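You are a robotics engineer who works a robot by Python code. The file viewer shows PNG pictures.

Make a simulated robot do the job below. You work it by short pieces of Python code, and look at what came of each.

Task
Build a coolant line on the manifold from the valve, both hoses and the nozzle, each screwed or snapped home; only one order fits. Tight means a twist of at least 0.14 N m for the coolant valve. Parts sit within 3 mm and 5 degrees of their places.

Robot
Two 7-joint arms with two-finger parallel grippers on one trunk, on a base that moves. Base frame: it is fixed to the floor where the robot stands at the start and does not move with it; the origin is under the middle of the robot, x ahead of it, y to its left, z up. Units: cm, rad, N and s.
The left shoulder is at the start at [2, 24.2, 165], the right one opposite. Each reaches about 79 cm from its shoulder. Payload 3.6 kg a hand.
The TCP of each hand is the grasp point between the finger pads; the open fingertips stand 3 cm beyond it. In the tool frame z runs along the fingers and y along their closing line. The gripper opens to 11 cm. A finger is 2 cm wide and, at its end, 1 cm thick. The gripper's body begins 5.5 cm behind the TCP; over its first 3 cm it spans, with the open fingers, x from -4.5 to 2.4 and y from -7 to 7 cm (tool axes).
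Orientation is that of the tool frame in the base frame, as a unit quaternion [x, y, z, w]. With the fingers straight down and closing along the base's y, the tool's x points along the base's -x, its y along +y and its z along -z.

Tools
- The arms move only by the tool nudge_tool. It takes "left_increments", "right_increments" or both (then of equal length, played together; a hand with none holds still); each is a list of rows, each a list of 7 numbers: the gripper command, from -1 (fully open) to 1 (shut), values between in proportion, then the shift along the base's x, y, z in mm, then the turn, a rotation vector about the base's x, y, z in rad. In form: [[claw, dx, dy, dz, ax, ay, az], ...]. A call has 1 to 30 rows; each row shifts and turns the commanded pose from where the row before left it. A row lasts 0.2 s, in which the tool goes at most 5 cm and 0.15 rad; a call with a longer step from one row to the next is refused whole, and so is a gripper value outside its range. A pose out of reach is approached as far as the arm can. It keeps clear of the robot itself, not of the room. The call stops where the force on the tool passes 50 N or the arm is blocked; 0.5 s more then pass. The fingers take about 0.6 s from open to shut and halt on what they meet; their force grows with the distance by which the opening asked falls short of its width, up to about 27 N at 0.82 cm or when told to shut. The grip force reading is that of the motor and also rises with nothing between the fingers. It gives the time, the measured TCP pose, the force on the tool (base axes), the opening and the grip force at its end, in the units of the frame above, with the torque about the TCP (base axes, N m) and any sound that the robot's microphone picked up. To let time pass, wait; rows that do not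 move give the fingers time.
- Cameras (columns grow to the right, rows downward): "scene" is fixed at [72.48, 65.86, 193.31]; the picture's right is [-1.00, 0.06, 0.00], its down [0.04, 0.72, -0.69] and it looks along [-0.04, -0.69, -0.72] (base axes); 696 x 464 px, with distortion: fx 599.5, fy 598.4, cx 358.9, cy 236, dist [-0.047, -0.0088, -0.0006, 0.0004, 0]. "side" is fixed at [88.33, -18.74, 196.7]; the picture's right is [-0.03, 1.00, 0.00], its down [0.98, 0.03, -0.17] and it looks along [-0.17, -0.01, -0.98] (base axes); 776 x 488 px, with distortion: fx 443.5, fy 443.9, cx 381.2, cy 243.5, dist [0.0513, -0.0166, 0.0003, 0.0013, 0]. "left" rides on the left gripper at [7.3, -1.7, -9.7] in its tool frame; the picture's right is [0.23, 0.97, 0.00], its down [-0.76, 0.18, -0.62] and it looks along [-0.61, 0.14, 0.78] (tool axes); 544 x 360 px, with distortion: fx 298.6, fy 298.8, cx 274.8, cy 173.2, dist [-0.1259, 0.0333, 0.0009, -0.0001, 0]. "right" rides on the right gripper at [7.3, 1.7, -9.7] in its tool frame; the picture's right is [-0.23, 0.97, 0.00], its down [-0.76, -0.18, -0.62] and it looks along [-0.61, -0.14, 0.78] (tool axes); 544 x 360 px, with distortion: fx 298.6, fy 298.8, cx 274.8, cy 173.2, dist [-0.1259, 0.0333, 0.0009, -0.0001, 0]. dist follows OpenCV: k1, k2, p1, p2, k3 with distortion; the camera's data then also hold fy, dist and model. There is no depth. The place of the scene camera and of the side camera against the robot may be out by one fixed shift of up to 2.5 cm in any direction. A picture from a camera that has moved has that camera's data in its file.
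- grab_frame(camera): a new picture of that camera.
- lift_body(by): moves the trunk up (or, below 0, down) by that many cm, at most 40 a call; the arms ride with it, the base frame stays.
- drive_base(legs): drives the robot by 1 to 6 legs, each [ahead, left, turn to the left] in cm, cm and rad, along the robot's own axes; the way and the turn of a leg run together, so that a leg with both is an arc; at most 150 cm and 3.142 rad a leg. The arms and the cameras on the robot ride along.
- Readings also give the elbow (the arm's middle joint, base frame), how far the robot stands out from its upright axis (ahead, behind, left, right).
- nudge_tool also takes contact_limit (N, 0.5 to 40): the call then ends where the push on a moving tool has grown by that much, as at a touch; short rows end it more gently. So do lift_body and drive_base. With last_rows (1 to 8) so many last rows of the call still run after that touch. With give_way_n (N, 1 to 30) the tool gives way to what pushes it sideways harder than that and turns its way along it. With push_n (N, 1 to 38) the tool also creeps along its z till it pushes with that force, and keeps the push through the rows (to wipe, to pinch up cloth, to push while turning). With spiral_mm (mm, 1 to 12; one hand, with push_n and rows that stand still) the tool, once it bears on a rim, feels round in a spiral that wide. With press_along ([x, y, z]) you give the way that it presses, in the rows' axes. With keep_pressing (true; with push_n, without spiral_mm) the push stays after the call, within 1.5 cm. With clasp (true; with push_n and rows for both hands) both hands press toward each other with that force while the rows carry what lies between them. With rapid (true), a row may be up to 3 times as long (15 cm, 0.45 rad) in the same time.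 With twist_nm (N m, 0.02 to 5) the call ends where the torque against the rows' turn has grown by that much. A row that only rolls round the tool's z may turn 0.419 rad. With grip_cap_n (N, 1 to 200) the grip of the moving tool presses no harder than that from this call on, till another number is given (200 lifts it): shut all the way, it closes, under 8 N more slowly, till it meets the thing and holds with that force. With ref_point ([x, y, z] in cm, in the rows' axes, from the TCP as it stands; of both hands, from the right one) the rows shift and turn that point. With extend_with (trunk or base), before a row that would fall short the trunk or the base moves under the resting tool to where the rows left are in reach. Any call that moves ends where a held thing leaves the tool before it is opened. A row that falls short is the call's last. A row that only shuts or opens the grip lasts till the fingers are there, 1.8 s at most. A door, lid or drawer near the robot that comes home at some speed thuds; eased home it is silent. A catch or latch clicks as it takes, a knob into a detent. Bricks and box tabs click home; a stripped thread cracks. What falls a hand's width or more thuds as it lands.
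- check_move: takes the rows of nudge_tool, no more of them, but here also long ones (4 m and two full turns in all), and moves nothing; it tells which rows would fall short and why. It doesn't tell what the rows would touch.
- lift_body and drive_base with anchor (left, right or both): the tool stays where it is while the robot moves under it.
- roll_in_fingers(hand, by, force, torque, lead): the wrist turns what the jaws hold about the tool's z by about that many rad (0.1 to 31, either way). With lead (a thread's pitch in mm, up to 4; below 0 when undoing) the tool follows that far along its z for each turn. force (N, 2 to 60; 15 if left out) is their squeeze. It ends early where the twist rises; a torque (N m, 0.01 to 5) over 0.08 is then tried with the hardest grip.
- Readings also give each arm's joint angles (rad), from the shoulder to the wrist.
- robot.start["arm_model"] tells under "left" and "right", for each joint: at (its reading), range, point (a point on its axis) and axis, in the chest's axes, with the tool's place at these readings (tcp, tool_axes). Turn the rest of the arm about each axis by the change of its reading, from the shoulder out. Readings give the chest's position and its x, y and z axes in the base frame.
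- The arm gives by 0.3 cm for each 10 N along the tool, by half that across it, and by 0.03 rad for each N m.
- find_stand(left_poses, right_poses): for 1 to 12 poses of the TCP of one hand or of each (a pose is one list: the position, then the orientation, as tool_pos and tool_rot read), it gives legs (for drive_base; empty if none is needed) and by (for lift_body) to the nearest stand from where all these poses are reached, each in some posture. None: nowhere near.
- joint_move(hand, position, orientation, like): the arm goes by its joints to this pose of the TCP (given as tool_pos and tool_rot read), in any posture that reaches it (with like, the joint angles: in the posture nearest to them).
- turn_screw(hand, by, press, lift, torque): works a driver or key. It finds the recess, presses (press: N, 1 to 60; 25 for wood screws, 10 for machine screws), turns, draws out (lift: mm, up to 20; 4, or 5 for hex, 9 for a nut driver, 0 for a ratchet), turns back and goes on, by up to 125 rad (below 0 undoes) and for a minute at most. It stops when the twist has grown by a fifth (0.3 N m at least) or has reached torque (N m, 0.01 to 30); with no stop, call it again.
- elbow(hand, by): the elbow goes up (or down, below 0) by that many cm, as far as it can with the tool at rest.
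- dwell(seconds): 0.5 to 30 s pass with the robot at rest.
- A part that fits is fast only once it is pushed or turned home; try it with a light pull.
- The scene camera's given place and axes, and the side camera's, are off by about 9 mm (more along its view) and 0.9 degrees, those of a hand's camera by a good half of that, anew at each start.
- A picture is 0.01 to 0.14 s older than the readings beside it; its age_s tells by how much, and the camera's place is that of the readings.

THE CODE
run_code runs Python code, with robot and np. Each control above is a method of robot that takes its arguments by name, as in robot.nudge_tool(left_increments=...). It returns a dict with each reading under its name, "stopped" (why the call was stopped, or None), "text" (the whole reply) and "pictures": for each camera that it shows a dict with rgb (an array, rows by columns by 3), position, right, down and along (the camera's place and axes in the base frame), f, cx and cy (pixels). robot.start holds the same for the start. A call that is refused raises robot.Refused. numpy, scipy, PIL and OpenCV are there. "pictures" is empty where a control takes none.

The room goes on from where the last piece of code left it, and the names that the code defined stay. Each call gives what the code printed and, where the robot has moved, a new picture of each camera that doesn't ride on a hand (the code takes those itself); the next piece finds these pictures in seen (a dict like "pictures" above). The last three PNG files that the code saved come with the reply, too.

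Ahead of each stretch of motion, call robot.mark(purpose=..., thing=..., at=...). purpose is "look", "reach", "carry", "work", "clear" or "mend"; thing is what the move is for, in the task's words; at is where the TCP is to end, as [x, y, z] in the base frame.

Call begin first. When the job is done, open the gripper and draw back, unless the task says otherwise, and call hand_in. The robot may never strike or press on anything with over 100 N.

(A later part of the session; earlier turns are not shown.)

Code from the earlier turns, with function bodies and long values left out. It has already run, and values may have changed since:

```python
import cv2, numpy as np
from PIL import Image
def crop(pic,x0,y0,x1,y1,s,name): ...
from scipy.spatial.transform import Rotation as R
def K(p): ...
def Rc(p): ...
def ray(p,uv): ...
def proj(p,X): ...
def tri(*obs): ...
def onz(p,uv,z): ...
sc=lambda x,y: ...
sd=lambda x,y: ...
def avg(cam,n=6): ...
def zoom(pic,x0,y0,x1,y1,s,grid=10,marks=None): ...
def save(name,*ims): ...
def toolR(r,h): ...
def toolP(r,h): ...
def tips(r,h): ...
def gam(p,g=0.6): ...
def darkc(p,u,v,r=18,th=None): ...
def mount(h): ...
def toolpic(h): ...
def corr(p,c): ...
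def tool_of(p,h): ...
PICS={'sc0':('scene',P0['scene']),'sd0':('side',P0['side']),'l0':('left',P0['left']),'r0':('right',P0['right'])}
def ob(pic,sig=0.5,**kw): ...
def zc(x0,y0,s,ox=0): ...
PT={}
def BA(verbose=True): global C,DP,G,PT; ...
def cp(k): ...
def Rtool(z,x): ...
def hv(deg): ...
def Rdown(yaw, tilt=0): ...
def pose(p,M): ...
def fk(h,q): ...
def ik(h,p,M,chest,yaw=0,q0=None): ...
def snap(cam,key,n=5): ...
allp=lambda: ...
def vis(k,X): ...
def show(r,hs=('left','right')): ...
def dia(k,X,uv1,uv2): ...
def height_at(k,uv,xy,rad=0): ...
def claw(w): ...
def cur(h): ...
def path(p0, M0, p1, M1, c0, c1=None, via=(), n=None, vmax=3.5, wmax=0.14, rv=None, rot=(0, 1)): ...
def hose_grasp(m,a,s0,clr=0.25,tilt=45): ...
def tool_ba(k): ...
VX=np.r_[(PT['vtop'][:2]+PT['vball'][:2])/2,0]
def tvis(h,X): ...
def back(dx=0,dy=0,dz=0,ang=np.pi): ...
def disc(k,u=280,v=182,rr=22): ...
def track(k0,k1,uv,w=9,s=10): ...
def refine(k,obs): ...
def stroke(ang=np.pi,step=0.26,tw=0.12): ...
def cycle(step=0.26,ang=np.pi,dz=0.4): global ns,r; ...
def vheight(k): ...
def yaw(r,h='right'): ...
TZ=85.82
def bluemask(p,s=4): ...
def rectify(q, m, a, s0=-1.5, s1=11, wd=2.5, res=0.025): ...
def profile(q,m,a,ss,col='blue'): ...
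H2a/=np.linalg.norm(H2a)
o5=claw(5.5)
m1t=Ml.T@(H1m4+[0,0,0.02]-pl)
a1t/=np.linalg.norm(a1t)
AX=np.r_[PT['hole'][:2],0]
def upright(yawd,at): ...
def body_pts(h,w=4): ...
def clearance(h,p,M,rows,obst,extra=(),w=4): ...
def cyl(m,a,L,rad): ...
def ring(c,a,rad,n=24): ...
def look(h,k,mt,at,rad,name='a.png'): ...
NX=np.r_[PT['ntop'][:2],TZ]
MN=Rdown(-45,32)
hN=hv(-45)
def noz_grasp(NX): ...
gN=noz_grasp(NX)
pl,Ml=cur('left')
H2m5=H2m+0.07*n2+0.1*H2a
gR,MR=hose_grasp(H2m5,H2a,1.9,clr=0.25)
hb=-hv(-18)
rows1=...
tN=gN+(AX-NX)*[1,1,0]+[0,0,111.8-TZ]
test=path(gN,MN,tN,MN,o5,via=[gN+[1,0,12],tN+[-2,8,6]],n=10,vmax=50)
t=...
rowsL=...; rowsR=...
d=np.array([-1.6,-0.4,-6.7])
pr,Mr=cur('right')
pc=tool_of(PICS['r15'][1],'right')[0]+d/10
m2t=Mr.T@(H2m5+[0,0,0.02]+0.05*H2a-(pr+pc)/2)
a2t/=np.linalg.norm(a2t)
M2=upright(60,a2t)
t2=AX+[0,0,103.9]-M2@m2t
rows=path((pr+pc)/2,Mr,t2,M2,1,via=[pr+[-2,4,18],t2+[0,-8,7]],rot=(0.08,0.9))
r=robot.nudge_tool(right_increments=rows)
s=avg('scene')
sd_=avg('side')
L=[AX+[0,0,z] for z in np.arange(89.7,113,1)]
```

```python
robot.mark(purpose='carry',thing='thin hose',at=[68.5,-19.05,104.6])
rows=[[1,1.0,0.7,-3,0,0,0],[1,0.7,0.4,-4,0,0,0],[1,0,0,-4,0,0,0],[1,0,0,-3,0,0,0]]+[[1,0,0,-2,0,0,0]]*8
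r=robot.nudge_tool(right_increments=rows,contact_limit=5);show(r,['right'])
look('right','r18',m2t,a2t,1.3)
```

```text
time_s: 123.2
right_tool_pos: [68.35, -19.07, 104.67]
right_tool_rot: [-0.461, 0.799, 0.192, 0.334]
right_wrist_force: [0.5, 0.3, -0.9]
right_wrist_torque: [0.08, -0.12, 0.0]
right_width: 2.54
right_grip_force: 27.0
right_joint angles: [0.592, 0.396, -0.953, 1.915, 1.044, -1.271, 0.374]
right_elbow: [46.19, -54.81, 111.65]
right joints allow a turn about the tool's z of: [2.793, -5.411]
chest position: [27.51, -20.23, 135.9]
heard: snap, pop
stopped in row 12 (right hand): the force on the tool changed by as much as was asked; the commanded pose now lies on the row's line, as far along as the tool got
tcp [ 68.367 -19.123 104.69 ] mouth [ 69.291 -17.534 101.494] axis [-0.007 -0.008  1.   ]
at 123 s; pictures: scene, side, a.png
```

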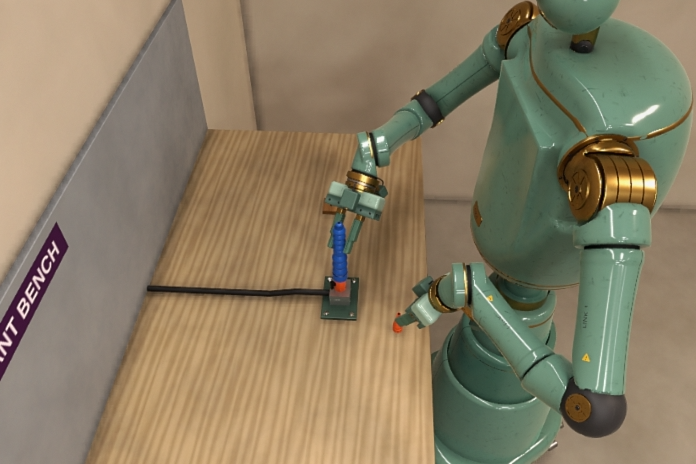

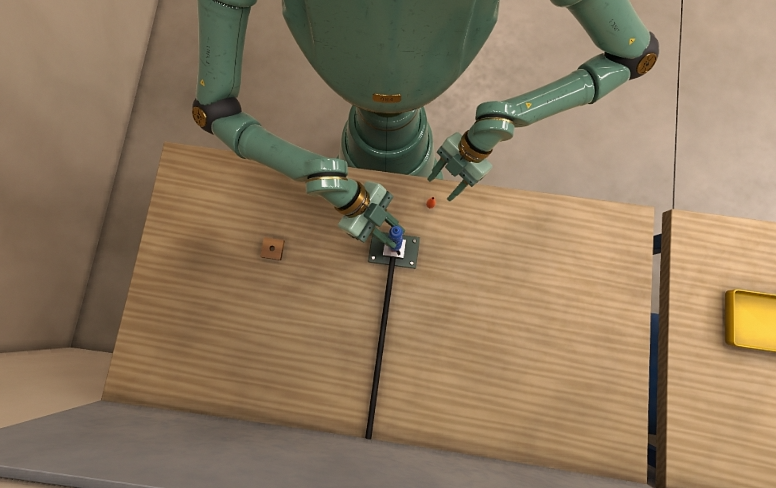

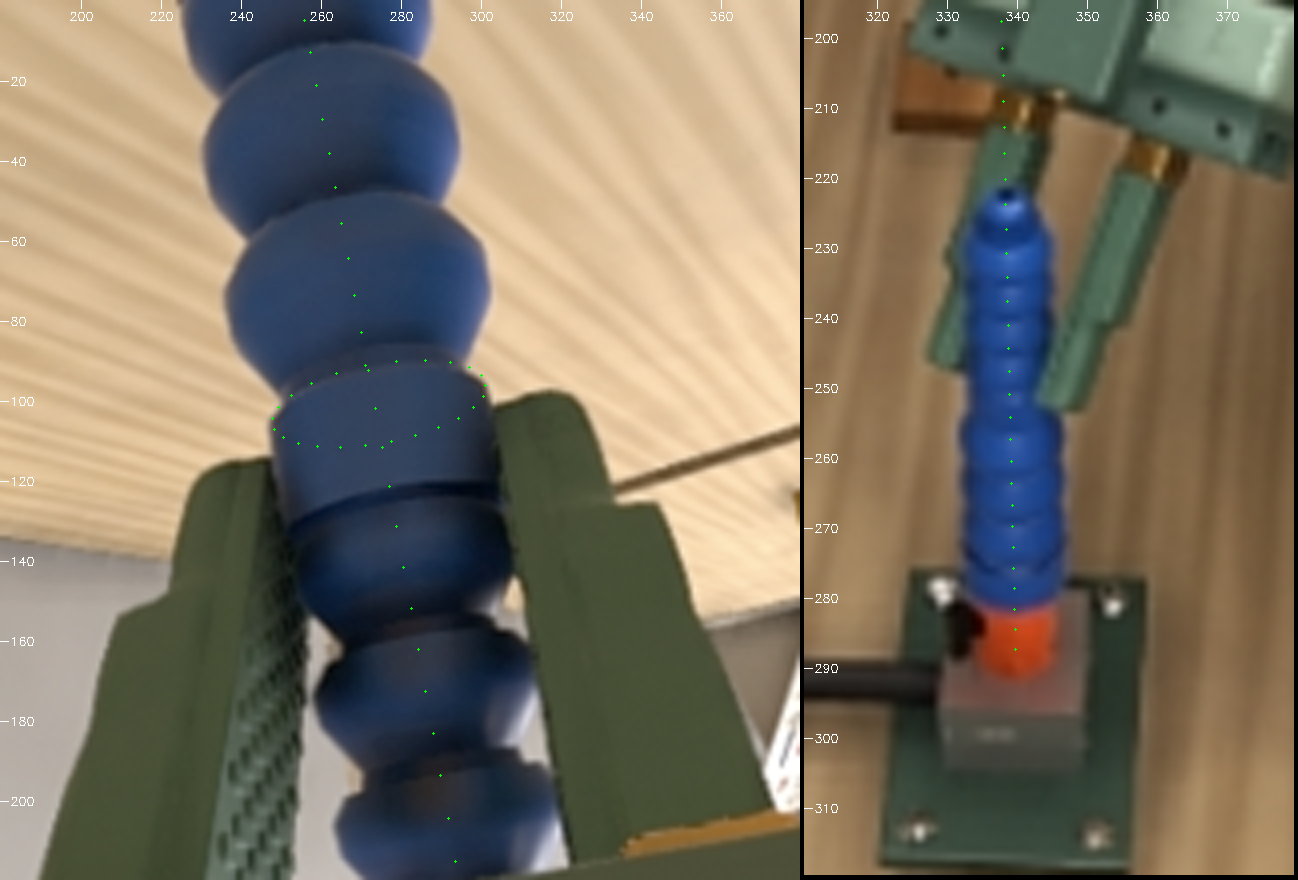

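```python
snap('left','l13',8)
save('a.png',zoom(PICS['l12'][1],235,155,300,220,10),zoom(PICS['l13'][1],235,155,300,220,10))
for k in('l12','l13'):
    im=PICS[k][1]['rgb'].astype(float)[190:206,260:275];print((im[...,0]-im[...,2]).mean(1).round(0))
```

```text
[154. 152. 149. 146. 141. 125.  87.  31. -27. -68. -87. -93. -94. -94.
 -94. -94.]
[156. 154. 151. 148. 142. 126.  91.  38. -18. -61. -83. -91. -93. -94.
 -94. -94.]
at 123 s; pictures: a.png
```

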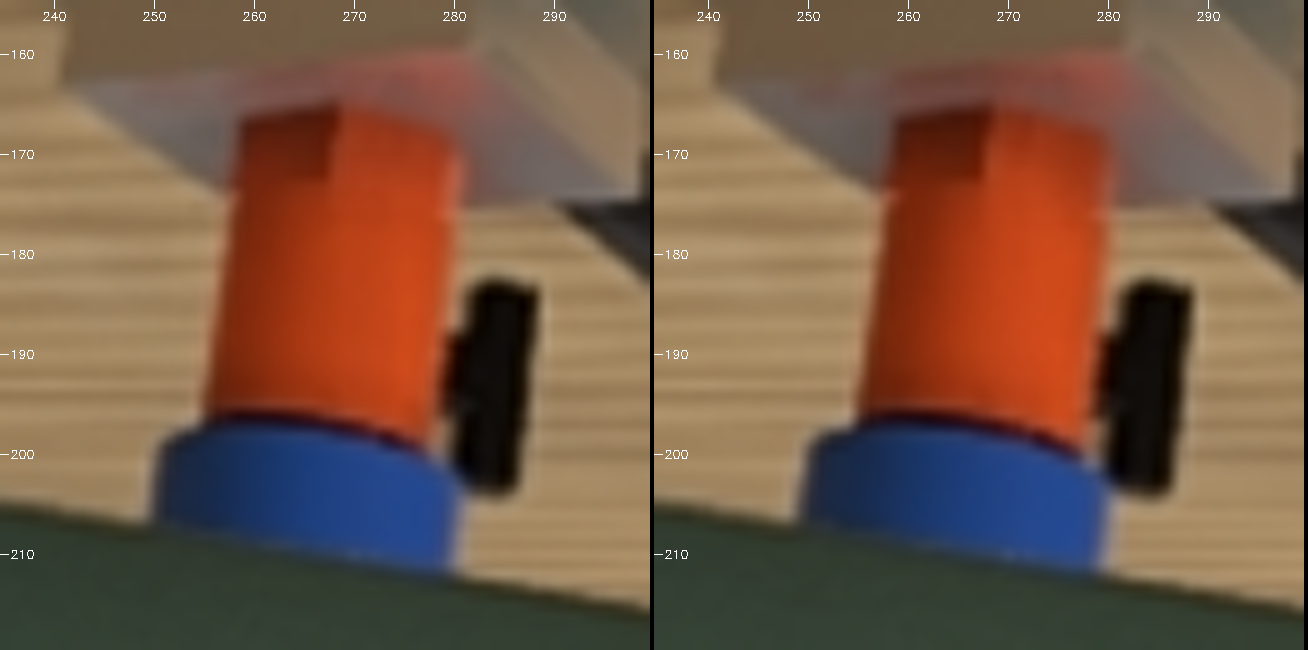

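```python
robot.mark(purpose='work',thing='thin hose',at=[68.4,-19.1,104.6])
h_=hv(60)*0.12
r=robot.nudge_tool(right_increments=[[1,float(h_[0]),float(h_[1]),-1,0,0,0]]*7+[[1,0,0,0,0,0,0]]*3);show(r,['right'])
look('right','r19',m2t,a2t,1.3)
def lower():
    p=avg('left',8);im=p['rgb'].astype(float)[190:206,260:275];print((im[...,0]-im[...,2]).mean(1).round(0));return p
p=lower()
```

```text
time_s: 125.2
right_tool_pos: [68.58, -19.01, 104.6]
right_tool_rot: [-0.461, 0.799, 0.192, 0.334]
right_wrist_force: [-0.1, -1.2, 14.0]
right_mean force: [-0.13, -0.97, 13.46]
right_wrist_torque: [-0.01, -0.08, -0.01]
right_width: 2.54
right_grip_force: 27.2
right_joint angles: [0.595, 0.393, -0.955, 1.906, 1.045, -1.272, 0.372]
right_elbow: [46.18, -54.29, 111.39]
right joints allow a turn about the tool's z of: [2.793, -5.411]
chest position: [27.32, -20.39, 135.92]
heard: snap
tcp [ 68.564 -19.022 104.558] mouth [ 69.485 -17.437 101.36 ] axis [-0.006 -0.008  1.   ]
[149. 148. 145. 143. 138. 121.  83.  27. -29. -68. -85. -89. -91. -91.
 -92. -92.]
at 125 s; pictures: scene, side, a.png
```

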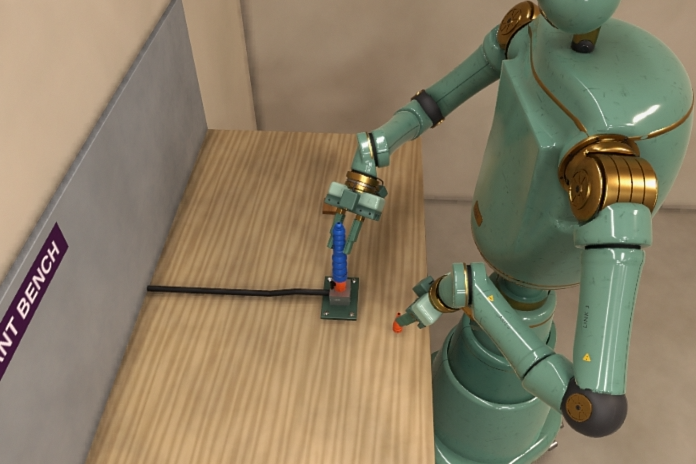

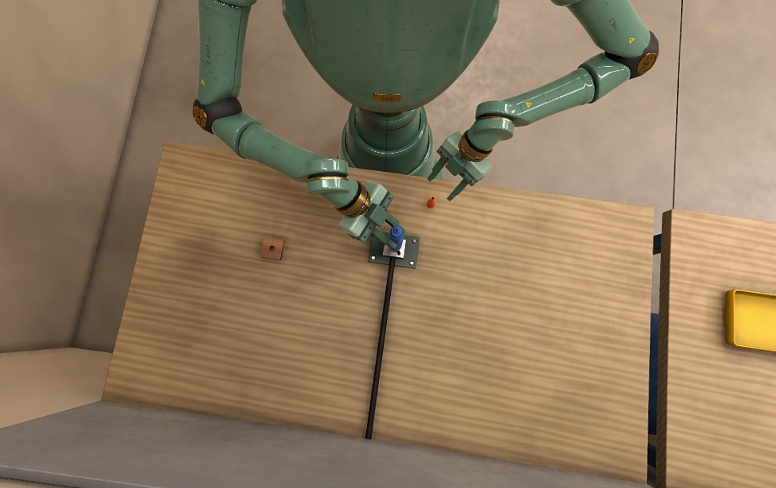

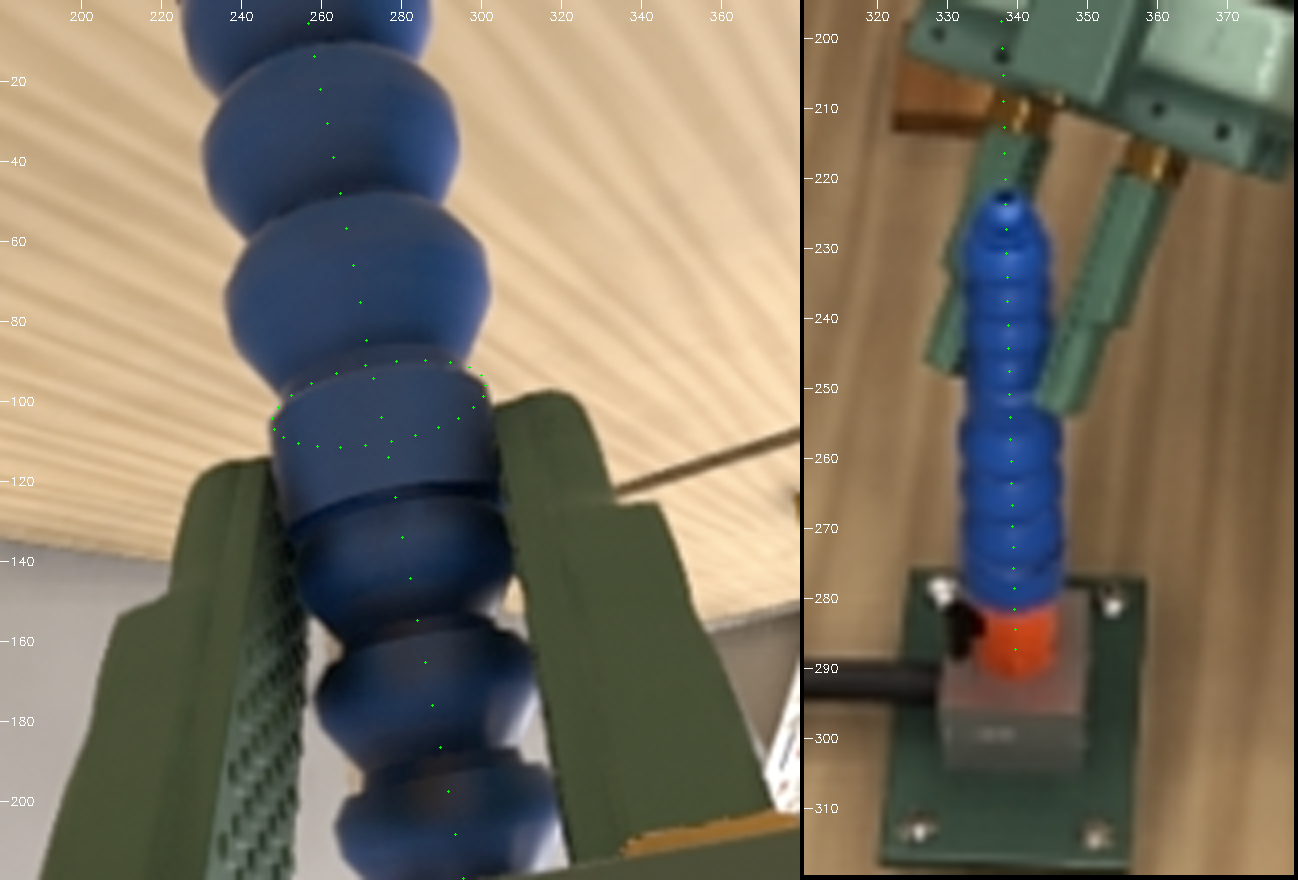

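```python
r=robot.nudge_tool(right_increments=[[1,-1.25*float(h_[0]),-1.25*float(h_[1]),1.25,0,0,0]]*6+[[1,0,0,0,0,0,0]]*3);show(r,['right'])
look('right','r20',m2t,a2t,1.3);p=lower()
```

```text
time_s: 127.7
right_tool_pos: [68.49, -19.05, 104.66]
right_tool_rot: [-0.46, 0.8, 0.194, 0.332]
right_wrist_force: [1.1, 2.1, -0.3]
right_mean force: [-0.12, 1.19, -0.29]
right_wrist_torque: [0.14, -0.06, -0.05]
right_width: 2.54
right_grip_force: 27.1
right_joint angles: [0.6, 0.394, -0.955, 1.911, 1.054, -1.281, 0.38]
right_elbow: [46.63, -54.26, 111.78]
right joints allow a turn about the tool's z of: [2.793, -5.411]
chest position: [27.56, -20.38, 135.98]
heard: pop
tcp [ 68.498 -19.096 104.713] mouth [ 69.404 -17.512 101.51 ] axis [-0.    -0.007  1.   ]
[161. 159. 158. 157. 154. 141. 112.  71.  25. -20. -57. -80. -90. -93.
 -94. -95.]
at 128 s; pictures: scene, side, a.png
```

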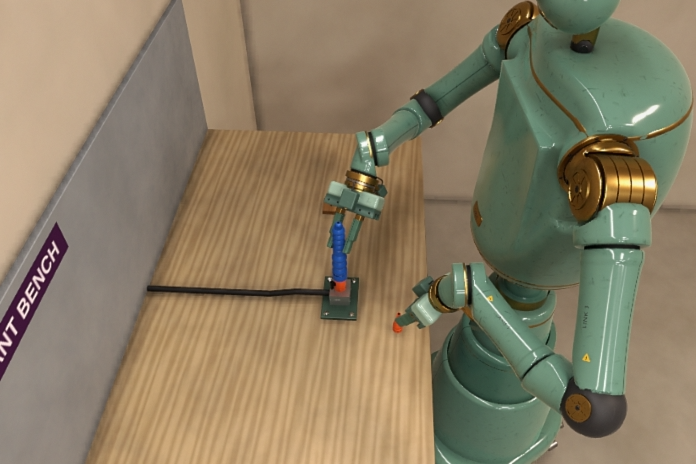

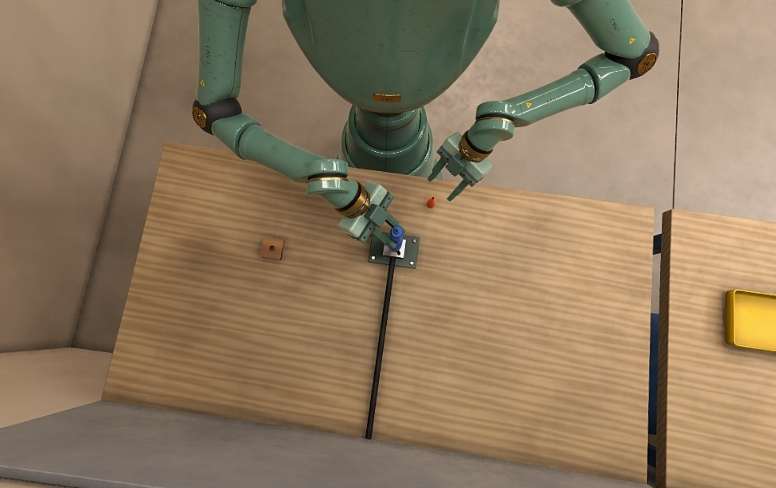

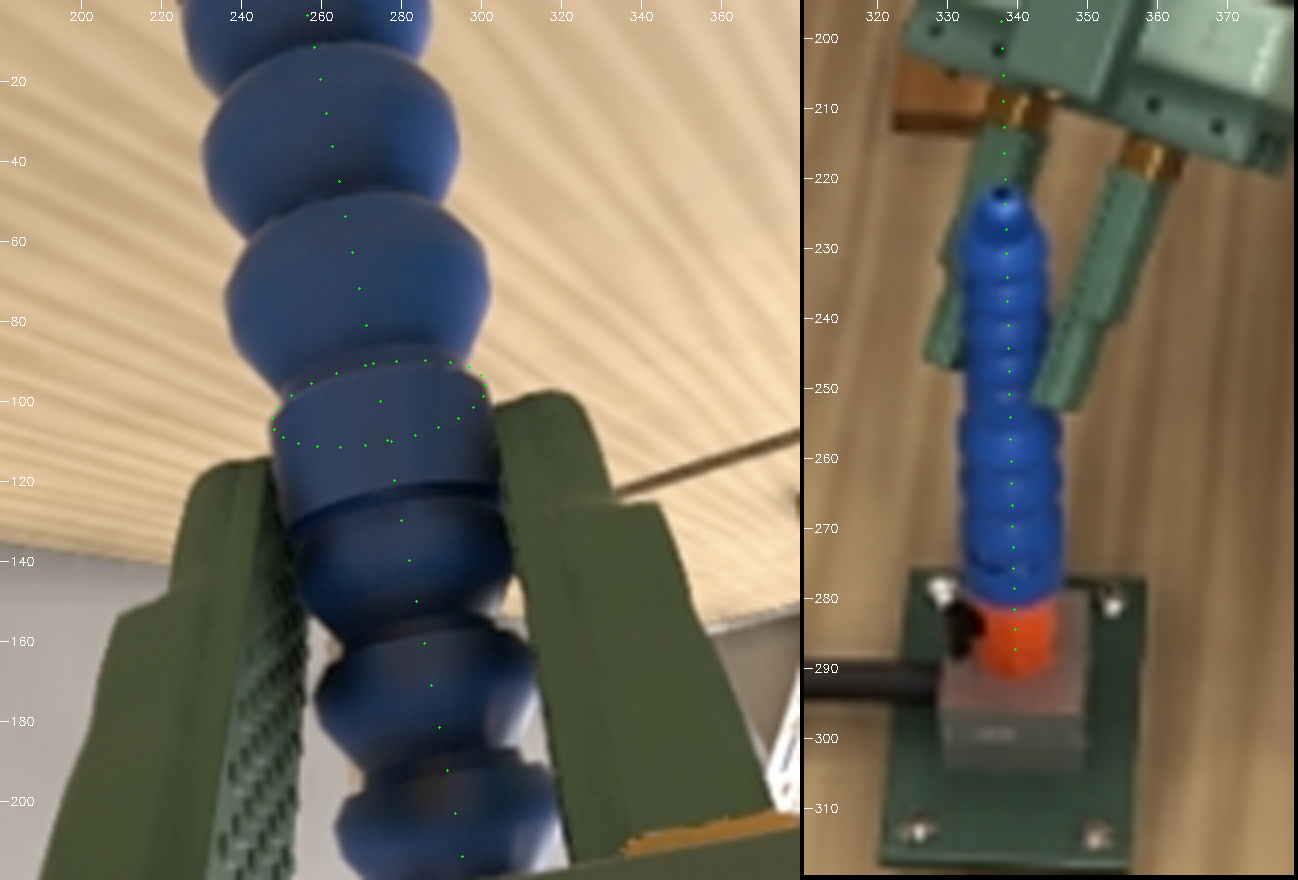

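```python
robot.mark(purpose='mend',thing='wide hose',at=[68.5,-19.05,106.9])
def tops(name='c.png',z=110.2):
    s=avg('scene',8);sd_=avg('side',8);L=[AX+[0,0,zz] for zz in np.arange(z,89.7,-1)]
    save(name,zoom(s,320,195,360,300,9,marks=proj(cp('sc0'),L)),zoom(sd_,375,210,415,260,16,marks=proj(cp('sd0'),AX+[0,0,z])))
    out=[]
    for p,k in((s,'sc0'),(sd_,'sd0')):
        u,v=proj(cp(k),AX+[0,0,z])[0];u0,v0=int(round(u)),int(round(v));g=p['rgb'][v0-4:v0+5,u0-4:u0+5].astype(float).max(2)
        g=cv2.GaussianBlur(cv2.resize(g,None,fx=11,fy=11,interpolation=cv2.INTER_CUBIC),(0,0),5)[22:-22,22:-22];j,i=np.unravel_index(g.argmin(),g.shape)
        out.append((cp(k),(u0-2+(i-5)/11,v0-2+(j-5)/11)))
    X,e=tri(*out);print('top',X-AX,e);return X
tops(z=110.3)
r=robot.nudge_tool(right_increments=[[1,0,0.2,3,0,0,0],[1,0,0.3,6,0,0,0],[1,0,0,6,0,0,0],[1,0,0,5,0,0,0],[1,0,0,2,0,0,0]]);show(r,['right'])
look('right','r21',m2t,a2t,1.3);tops(z=112.5)
```

```text
top [ -0.488  -0.517 110.315] [0.04, 0.04]
time_s: 129.2
right_tool_pos: [68.47, -19.11, 106.81]
right_tool_rot: [-0.461, 0.802, 0.191, 0.329]
right_wrist_force: [-0.3, 0.4, -0.3]
right_wrist_torque: [-0.02, 0.03, -0.03]
right_width: 2.54
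right_grip_force: 26.8
right_joint angles: [0.641, 0.396, -0.949, 1.95, 1.101, -1.353, 0.442]
right_elbow: [47.44, -54.43, 112.37]
right joints allow a turn about the tool's z of: [2.793, -5.411]
chest position: [27.55, -20.4, 135.98]
tcp [ 68.547 -19.094 106.831] mouth [ 69.442 -17.534 103.613] axis [ 0.003 -0.     1.   ]
top [ -0.126  -0.044 112.897] [0.35, 0.35]
at 129 s; pictures: scene, side, a.png, c.png
```

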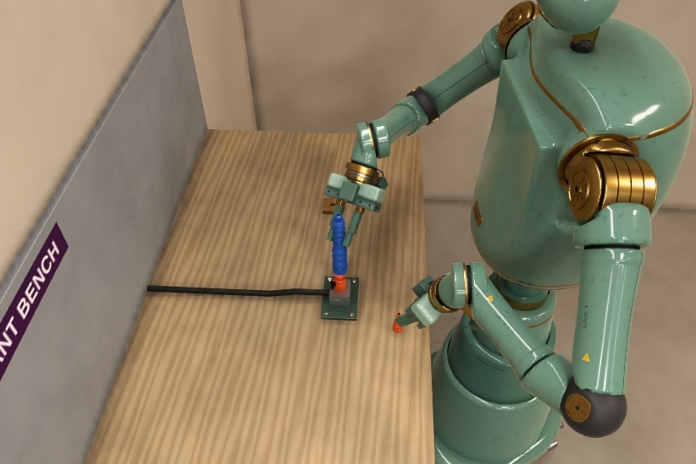

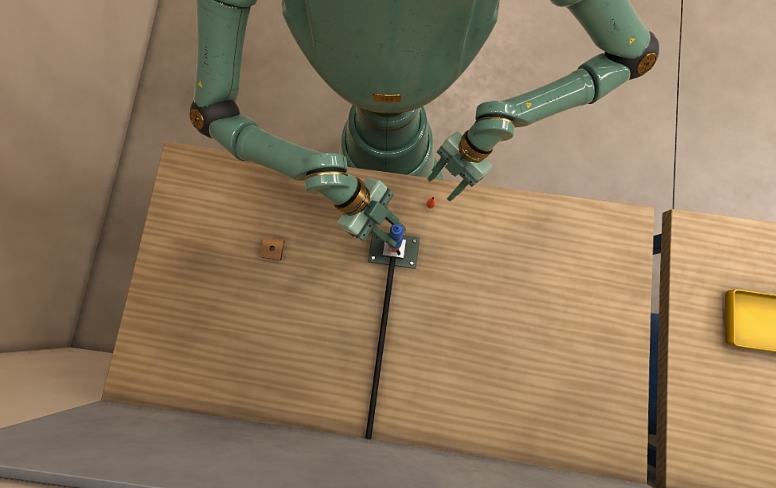

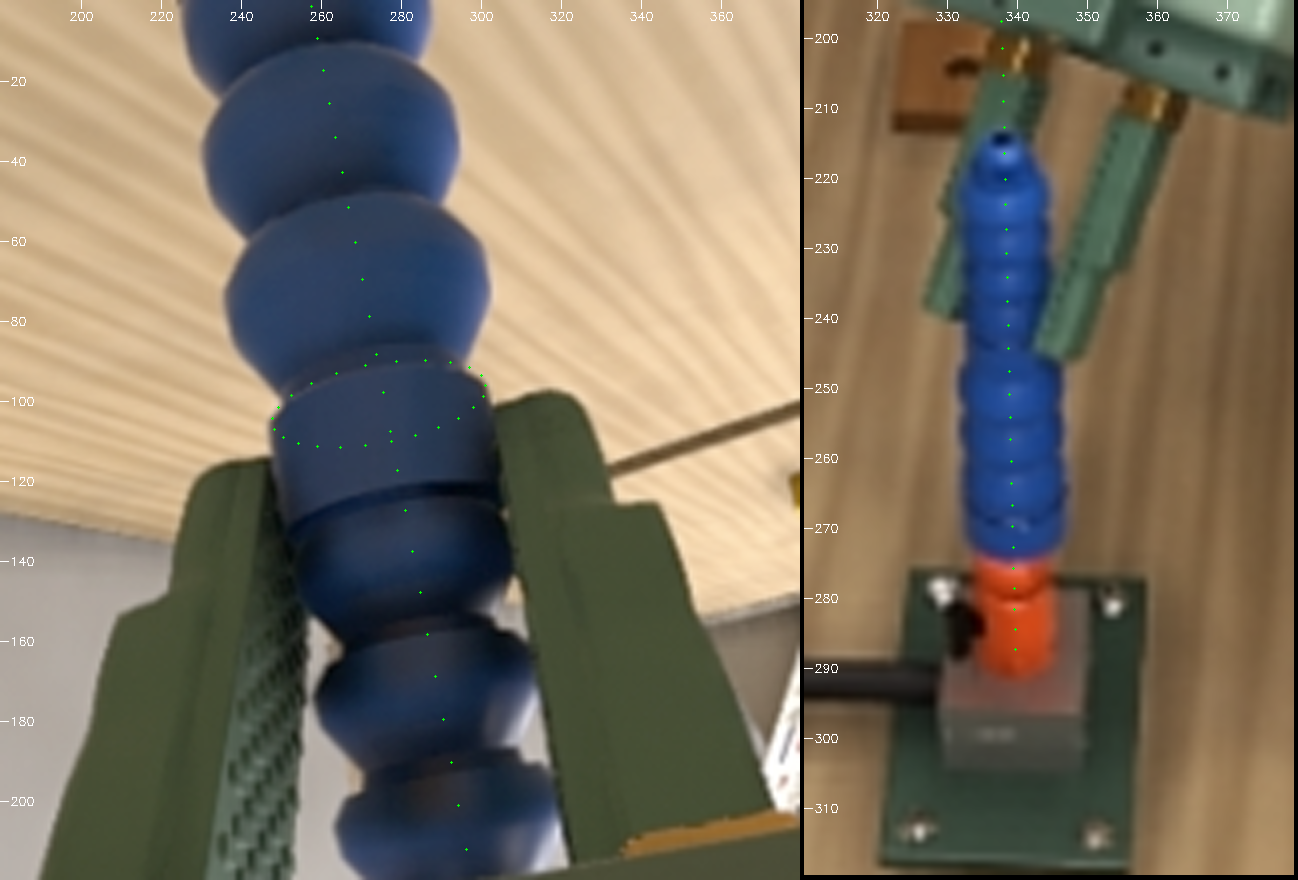

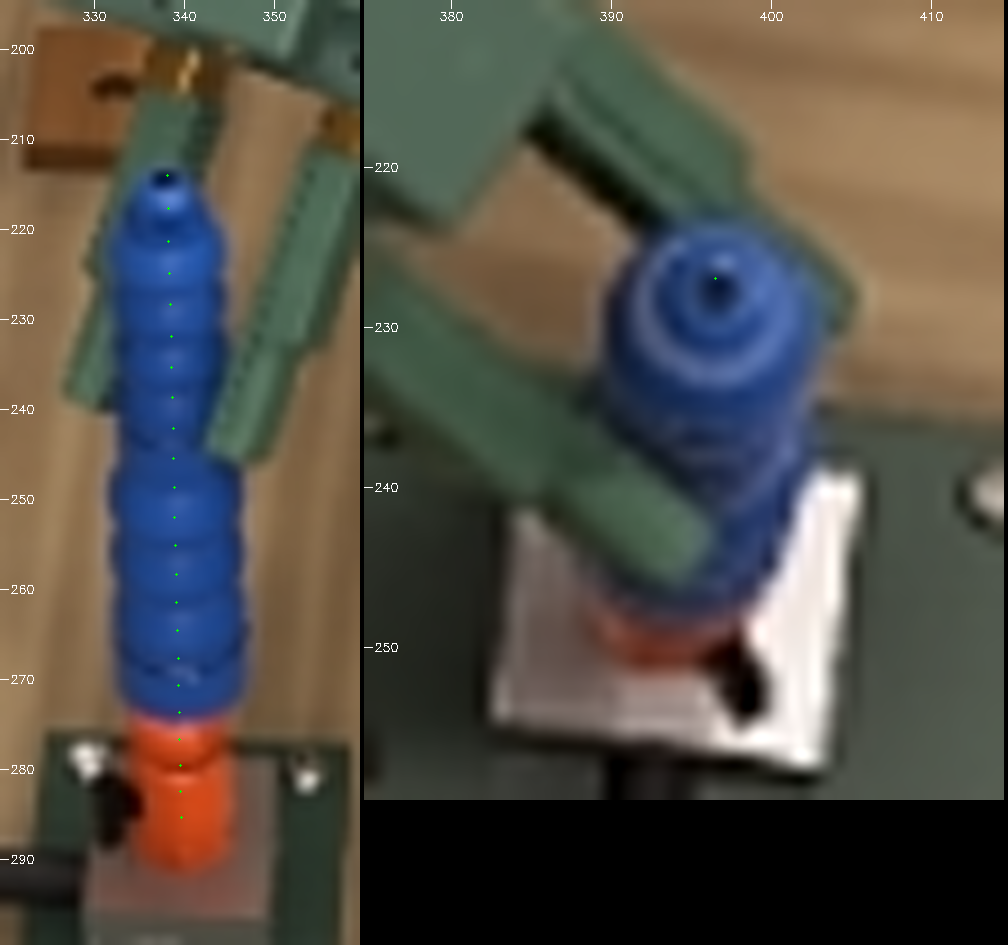

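```python
robot.mark(purpose='work',thing='wide hose',at=[68.5,-19.05,104.55])
def report(h,zj=93.9):
    F=np.array(r.get(h+'_mean force',r[h+'_wrist_force']));T=np.array(r[h+'_wrist_torque']);rr=(AX+[0,0,zj]-toolP(r,h))/100
    print('F',F,'T',T,'T at lower joint',T-np.cross(rr,F),'pos',r[h+'_tool_pos'],[l for l in r['text'].split('\n') if 'heard' in l or 'stopped' in l])
rows=[[1,0,0,-z,0,0,0] for z in(3,5,5,4,3,2,1)]+[[1,float(h_[0]),float(h_[1])*0.6,-1,0,0,0]]*9+[[1,0,0,0,0,0,0]]*3
r=robot.nudge_tool(right_increments=rows);show(r,['right']);report('right')
look('right','r22',m2t,a2t,1.3);p=lower()
```

```text
time_s: 133.1
right_tool_pos: [68.4, -18.99, 104.67]
right_tool_rot: [-0.46, 0.797, 0.196, 0.338]
right_wrist_force: [0.7, -1.5, 22.4]
right_mean force: [-0.16, -0.97, 22.07]
right_wrist_torque: [0.16, -0.13, 0.0]
right_width: 2.54
right_grip_force: 26.9
right_joint angles: [0.593, 0.396, -0.956, 1.906, 1.04, -1.253, 0.365]
right_elbow: [46.48, -54.31, 111.47]
right joints allow a turn about the tool's z of: [2.618, -5.411]
chest position: [27.41, -20.39, 136.0]
heard: snap
F [-0.16 -0.97 22.07] T [ 0.16 -0.13  0.  ] T at lower joint [-0.052  0.073  0.007] pos [68.4, -18.99, 104.67] ['heard: snap']
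tcp [ 68.481 -19.003 104.623] mouth [ 69.417 -17.387 101.445] axis [-0.01  -0.017  1.   ]
[149. 147. 144. 141. 135. 117.  77.  21. -33. -70. -85. -90. -91. -91.
 -92. -92.]
at 133 s; pictures: scene, side, a.png
```

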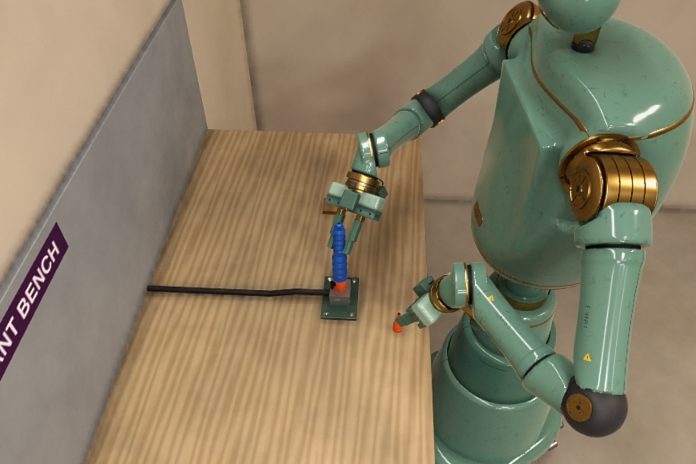

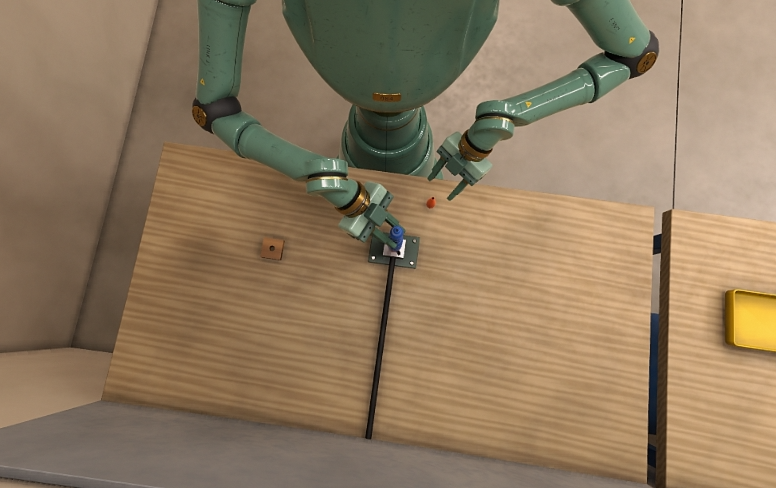

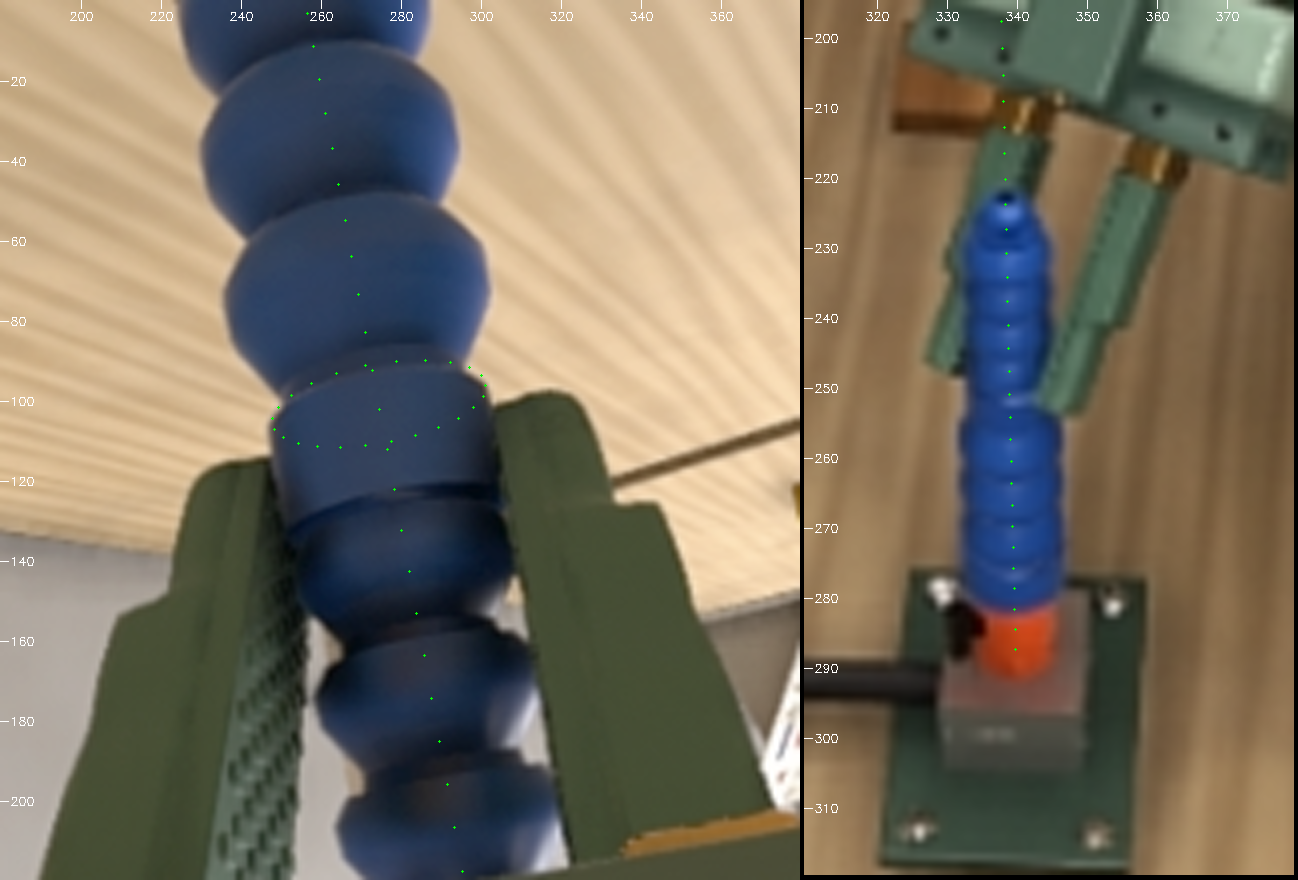

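```python
for i in range(2):
    r=robot.nudge_tool(right_increments=[[1,0,0,1.5,0,0,0]]*2+[[1,0,0,0,0,0,0]]*3);report('right');print(toolR(r,'right')@a2t)
    if 'pop' in r['text']:break
```

```text
F [-1.25 -0.92 15.52] T [ 0.19 -0.1  -0.01] T at lower joint [ 0.052 -0.071 -0.019] pos [68.35, -19.08, 104.61] []
[-0.006 -0.014  1.   ]
F [-0.36 -0.31  7.21] T [ 0.16 -0.16  0.01] T at lower joint [ 0.086 -0.122  0.008] pos [68.34, -19.05, 104.62] []
[-0.006 -0.01   1.   ]
at 135 s; pictures: scene, side
```

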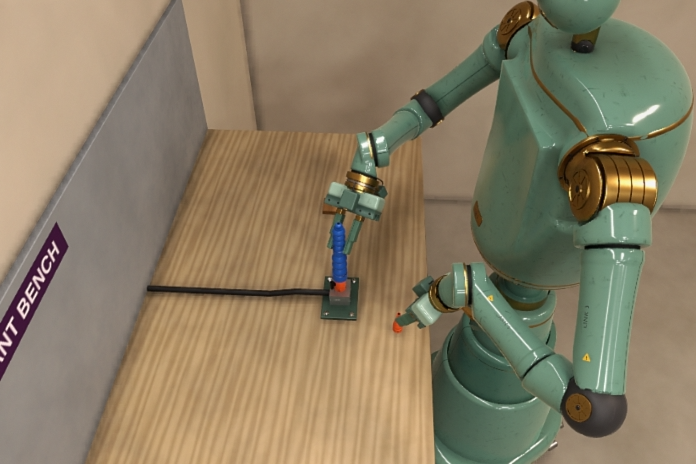

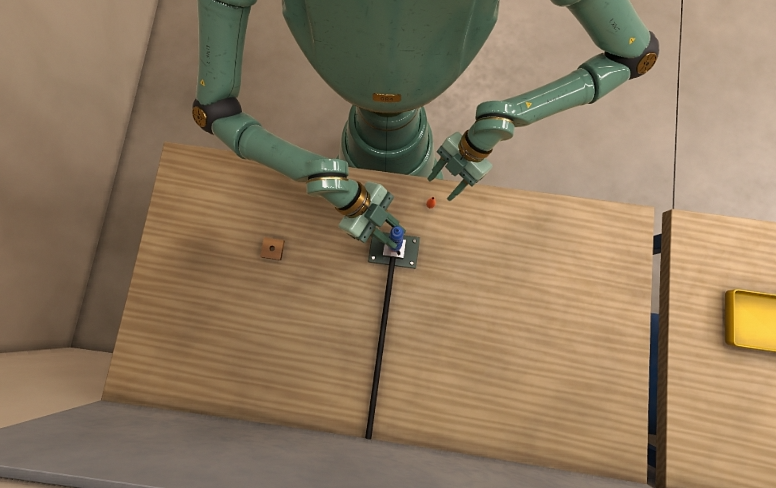

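```python
r=robot.nudge_tool(right_increments=[[1,-0.08,-0.03,1.2,0.0015,-0.0015,0]]*2+[[1,0,0,0,0,0,0]]*3);report('right');print(toolR(r,'right')@a2t)
if 'pop' not in r['text']:
    r=robot.nudge_tool(right_increments=[[1,-0.04,-0.02,0.9,0.0005,-0.0005,0]]*2+[[1,0,0,0,0,0,0]]*3);report('right');print(toolR(r,'right')@a2t)
p=lower()
```

```text
F [-0.41  0.13  3.49] T [ 0.04 -0.05  0.02] T at lower joint [-0.027 -0.057  0.012] pos [68.33, -19.08, 104.62] []
[-0.007 -0.011  1.   ]
F [-0.45  1.56  1.17] T [ 0.15 -0.01  0.  ] T at lower joint [-0.035 -0.046 -0.024] pos [68.33, -19.11, 104.62] []
[-0.006 -0.015  1.   ]
[151. 150. 147. 145. 139. 123.  85.  30. -27. -66. -85. -91. -92. -92.
 -92. -92.]
at 138 s; pictures: scene, side
```

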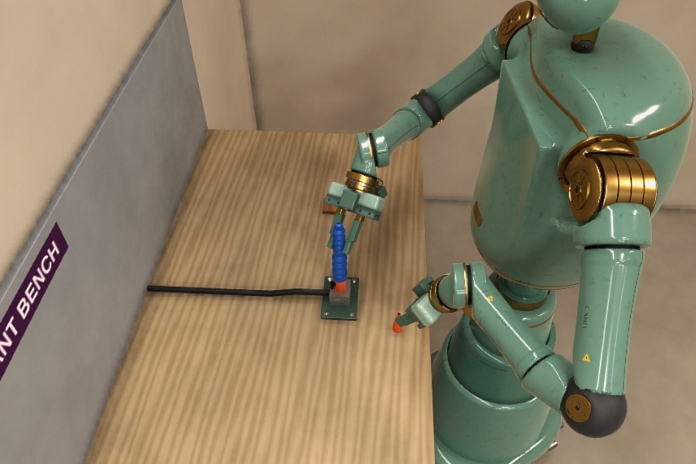

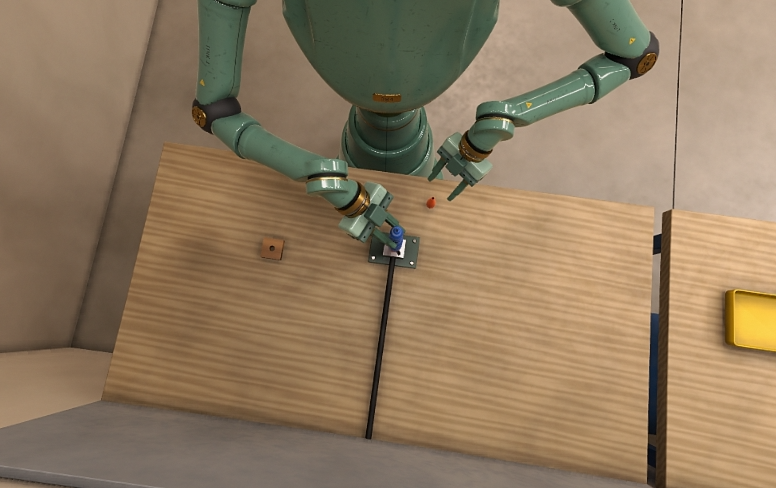

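```python
r=robot.nudge_tool(right_increments=[[1,-0.03,0.02,1.1,0,0,0]]*2+[[1,0,0,0,0,0,0]]*3);report('right');print(toolR(r,'right')@a2t)
p=lower()
```

```text
F [-0.17  0.15 -0.84] T [-0.02  0.04  0.01] T at lower joint [-0.024  0.014  0.006] pos [68.58, -19.03, 104.93] ['heard: pop']
[-0.005 -0.01   1.   ]
[159. 159. 158. 158. 155. 143. 119.  92.  67.  37.  -2. -42. -71. -86.
 -91. -92.]
at 139 s; pictures: scene, side
```

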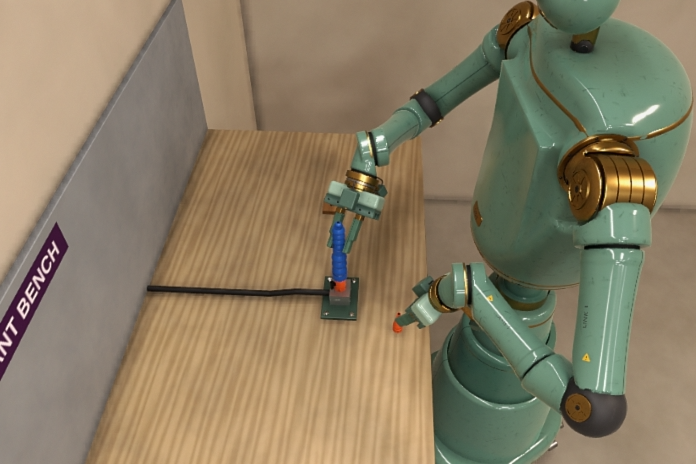

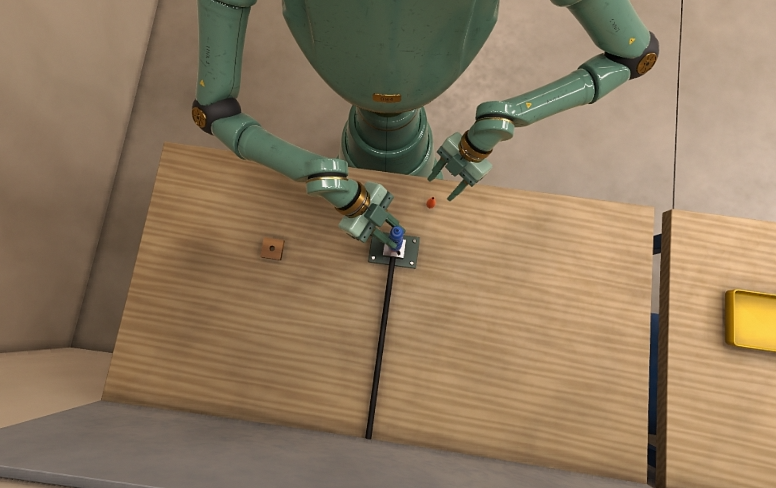

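```python
robot.mark(purpose='mend',thing='wide hose',at=[68.4,-19.05,104.6])
rows=[[1,0,0,-z,0,0,0] for z in(1.2,1.2)]+[[1,0.05,0.04,-1.2,0,0,0]]*6+[[1,0,0,0,0,0,0]]*2
r=robot.nudge_tool(right_increments=rows);report('right');p=lower()
pr,Mr=cur('right')
M3=upright(60,a1t);t3=AX+[0,0,93.75]-M3@m1t;print(t3,pr)
rows=[[o5,0,0,2,0,0,0]]+path(pr+[0,0,-0.5],R.from_rotvec([-0.008,0.005,0]).as_matrix()@Mr,t3,M3,o5,n=6)
print(clearance('right',pr+[0,0,-0.7],Mr,rows,{'h1':(AX,1.62,101),'h2':(AX,1.3,110.3),'handle':(AX+2.1*hv(36),0.6,93.6)},w=5.5))
print(robot.check_move(right_increments=rows)['text'])
```

```text
F [-0.56 -1.3  13.71] T [ 0.03 -0.03  0.03] T at lower joint [-0.042  0.053  0.035] pos [68.35, -19.1, 104.64] ['heard: snap']
[148. 145. 143. 140. 134. 118.  80.  26. -29. -66. -83. -88. -89. -89.
 -90. -91.]
[ 68.636 -18.875  97.23 ] [ 68.441 -19.062 104.656]
{'h1': 1.1, 'h2': 0.8, 'handle': 2.3, 'table': 8.6}
every row is in reach
at 141 s; pictures: scene, side
```

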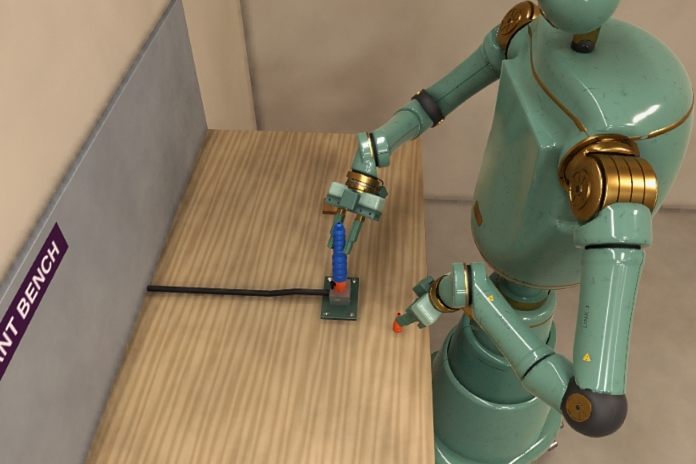

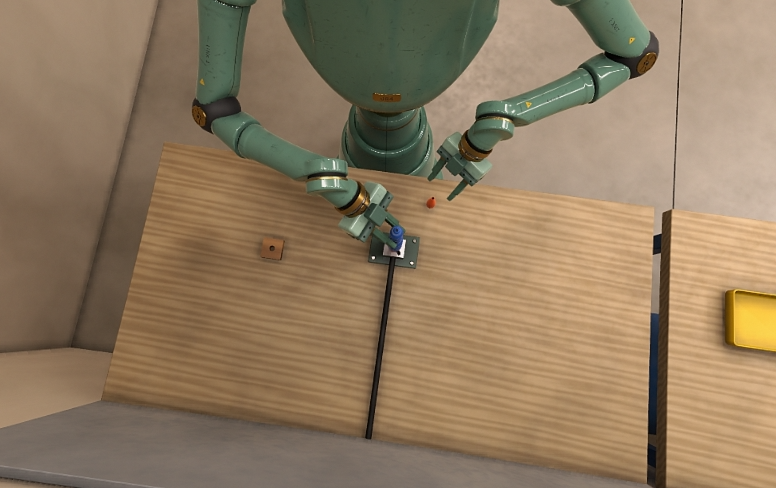

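```python
t3=AX-1.72*hv(60)+[0,0,97.0]
rows=[[o5,0,0,0,0,0,0]]+path(pr+[0,0,-0.65],Mr,t3,R.from_rotvec([-0.008,0.005,0]).as_matrix()@Mr,o5,n=6)
robot.mark(purpose='mend',thing='wide hose',at=list(map(float,t3)))
r=robot.nudge_tool(right_increments=rows);show(r,['right'])
look('right','r23',m2t,a2t,1.3);p=lower();save('b.png',zoom(p,200,140,340,225,7))
```

```text
time_s: 143.3
right_tool_pos: [68.72, -18.98, 96.79]
right_tool_rot: [-0.463, 0.8, 0.191, 0.331]
right_wrist_force: [1.0, -0.3, 0.8]
right_wrist_torque: [-0.02, 0.0, 0.02]
right_width: 5.51
right_grip_force: 0.0
right_joint angles: [0.513, 0.374, -1.002, 1.716, 0.939, -1.033, 0.183]
right_elbow: [44.22, -53.74, 110.07]
right joints allow a turn about the tool's z of: [2.443, -5.411]
chest position: [27.46, -20.37, 135.86]
tcp [ 68.677 -19.053  96.756] mouth [ 69.581 -17.487  93.543] axis [-0.002 -0.001  1.   ]
[142. 139. 136. 133. 128. 109.  70.  17. -28. -53. -60. -60. -57. -53.
 -49. -45.]
at 143 s; pictures: scene, side, a.png, b.png
```

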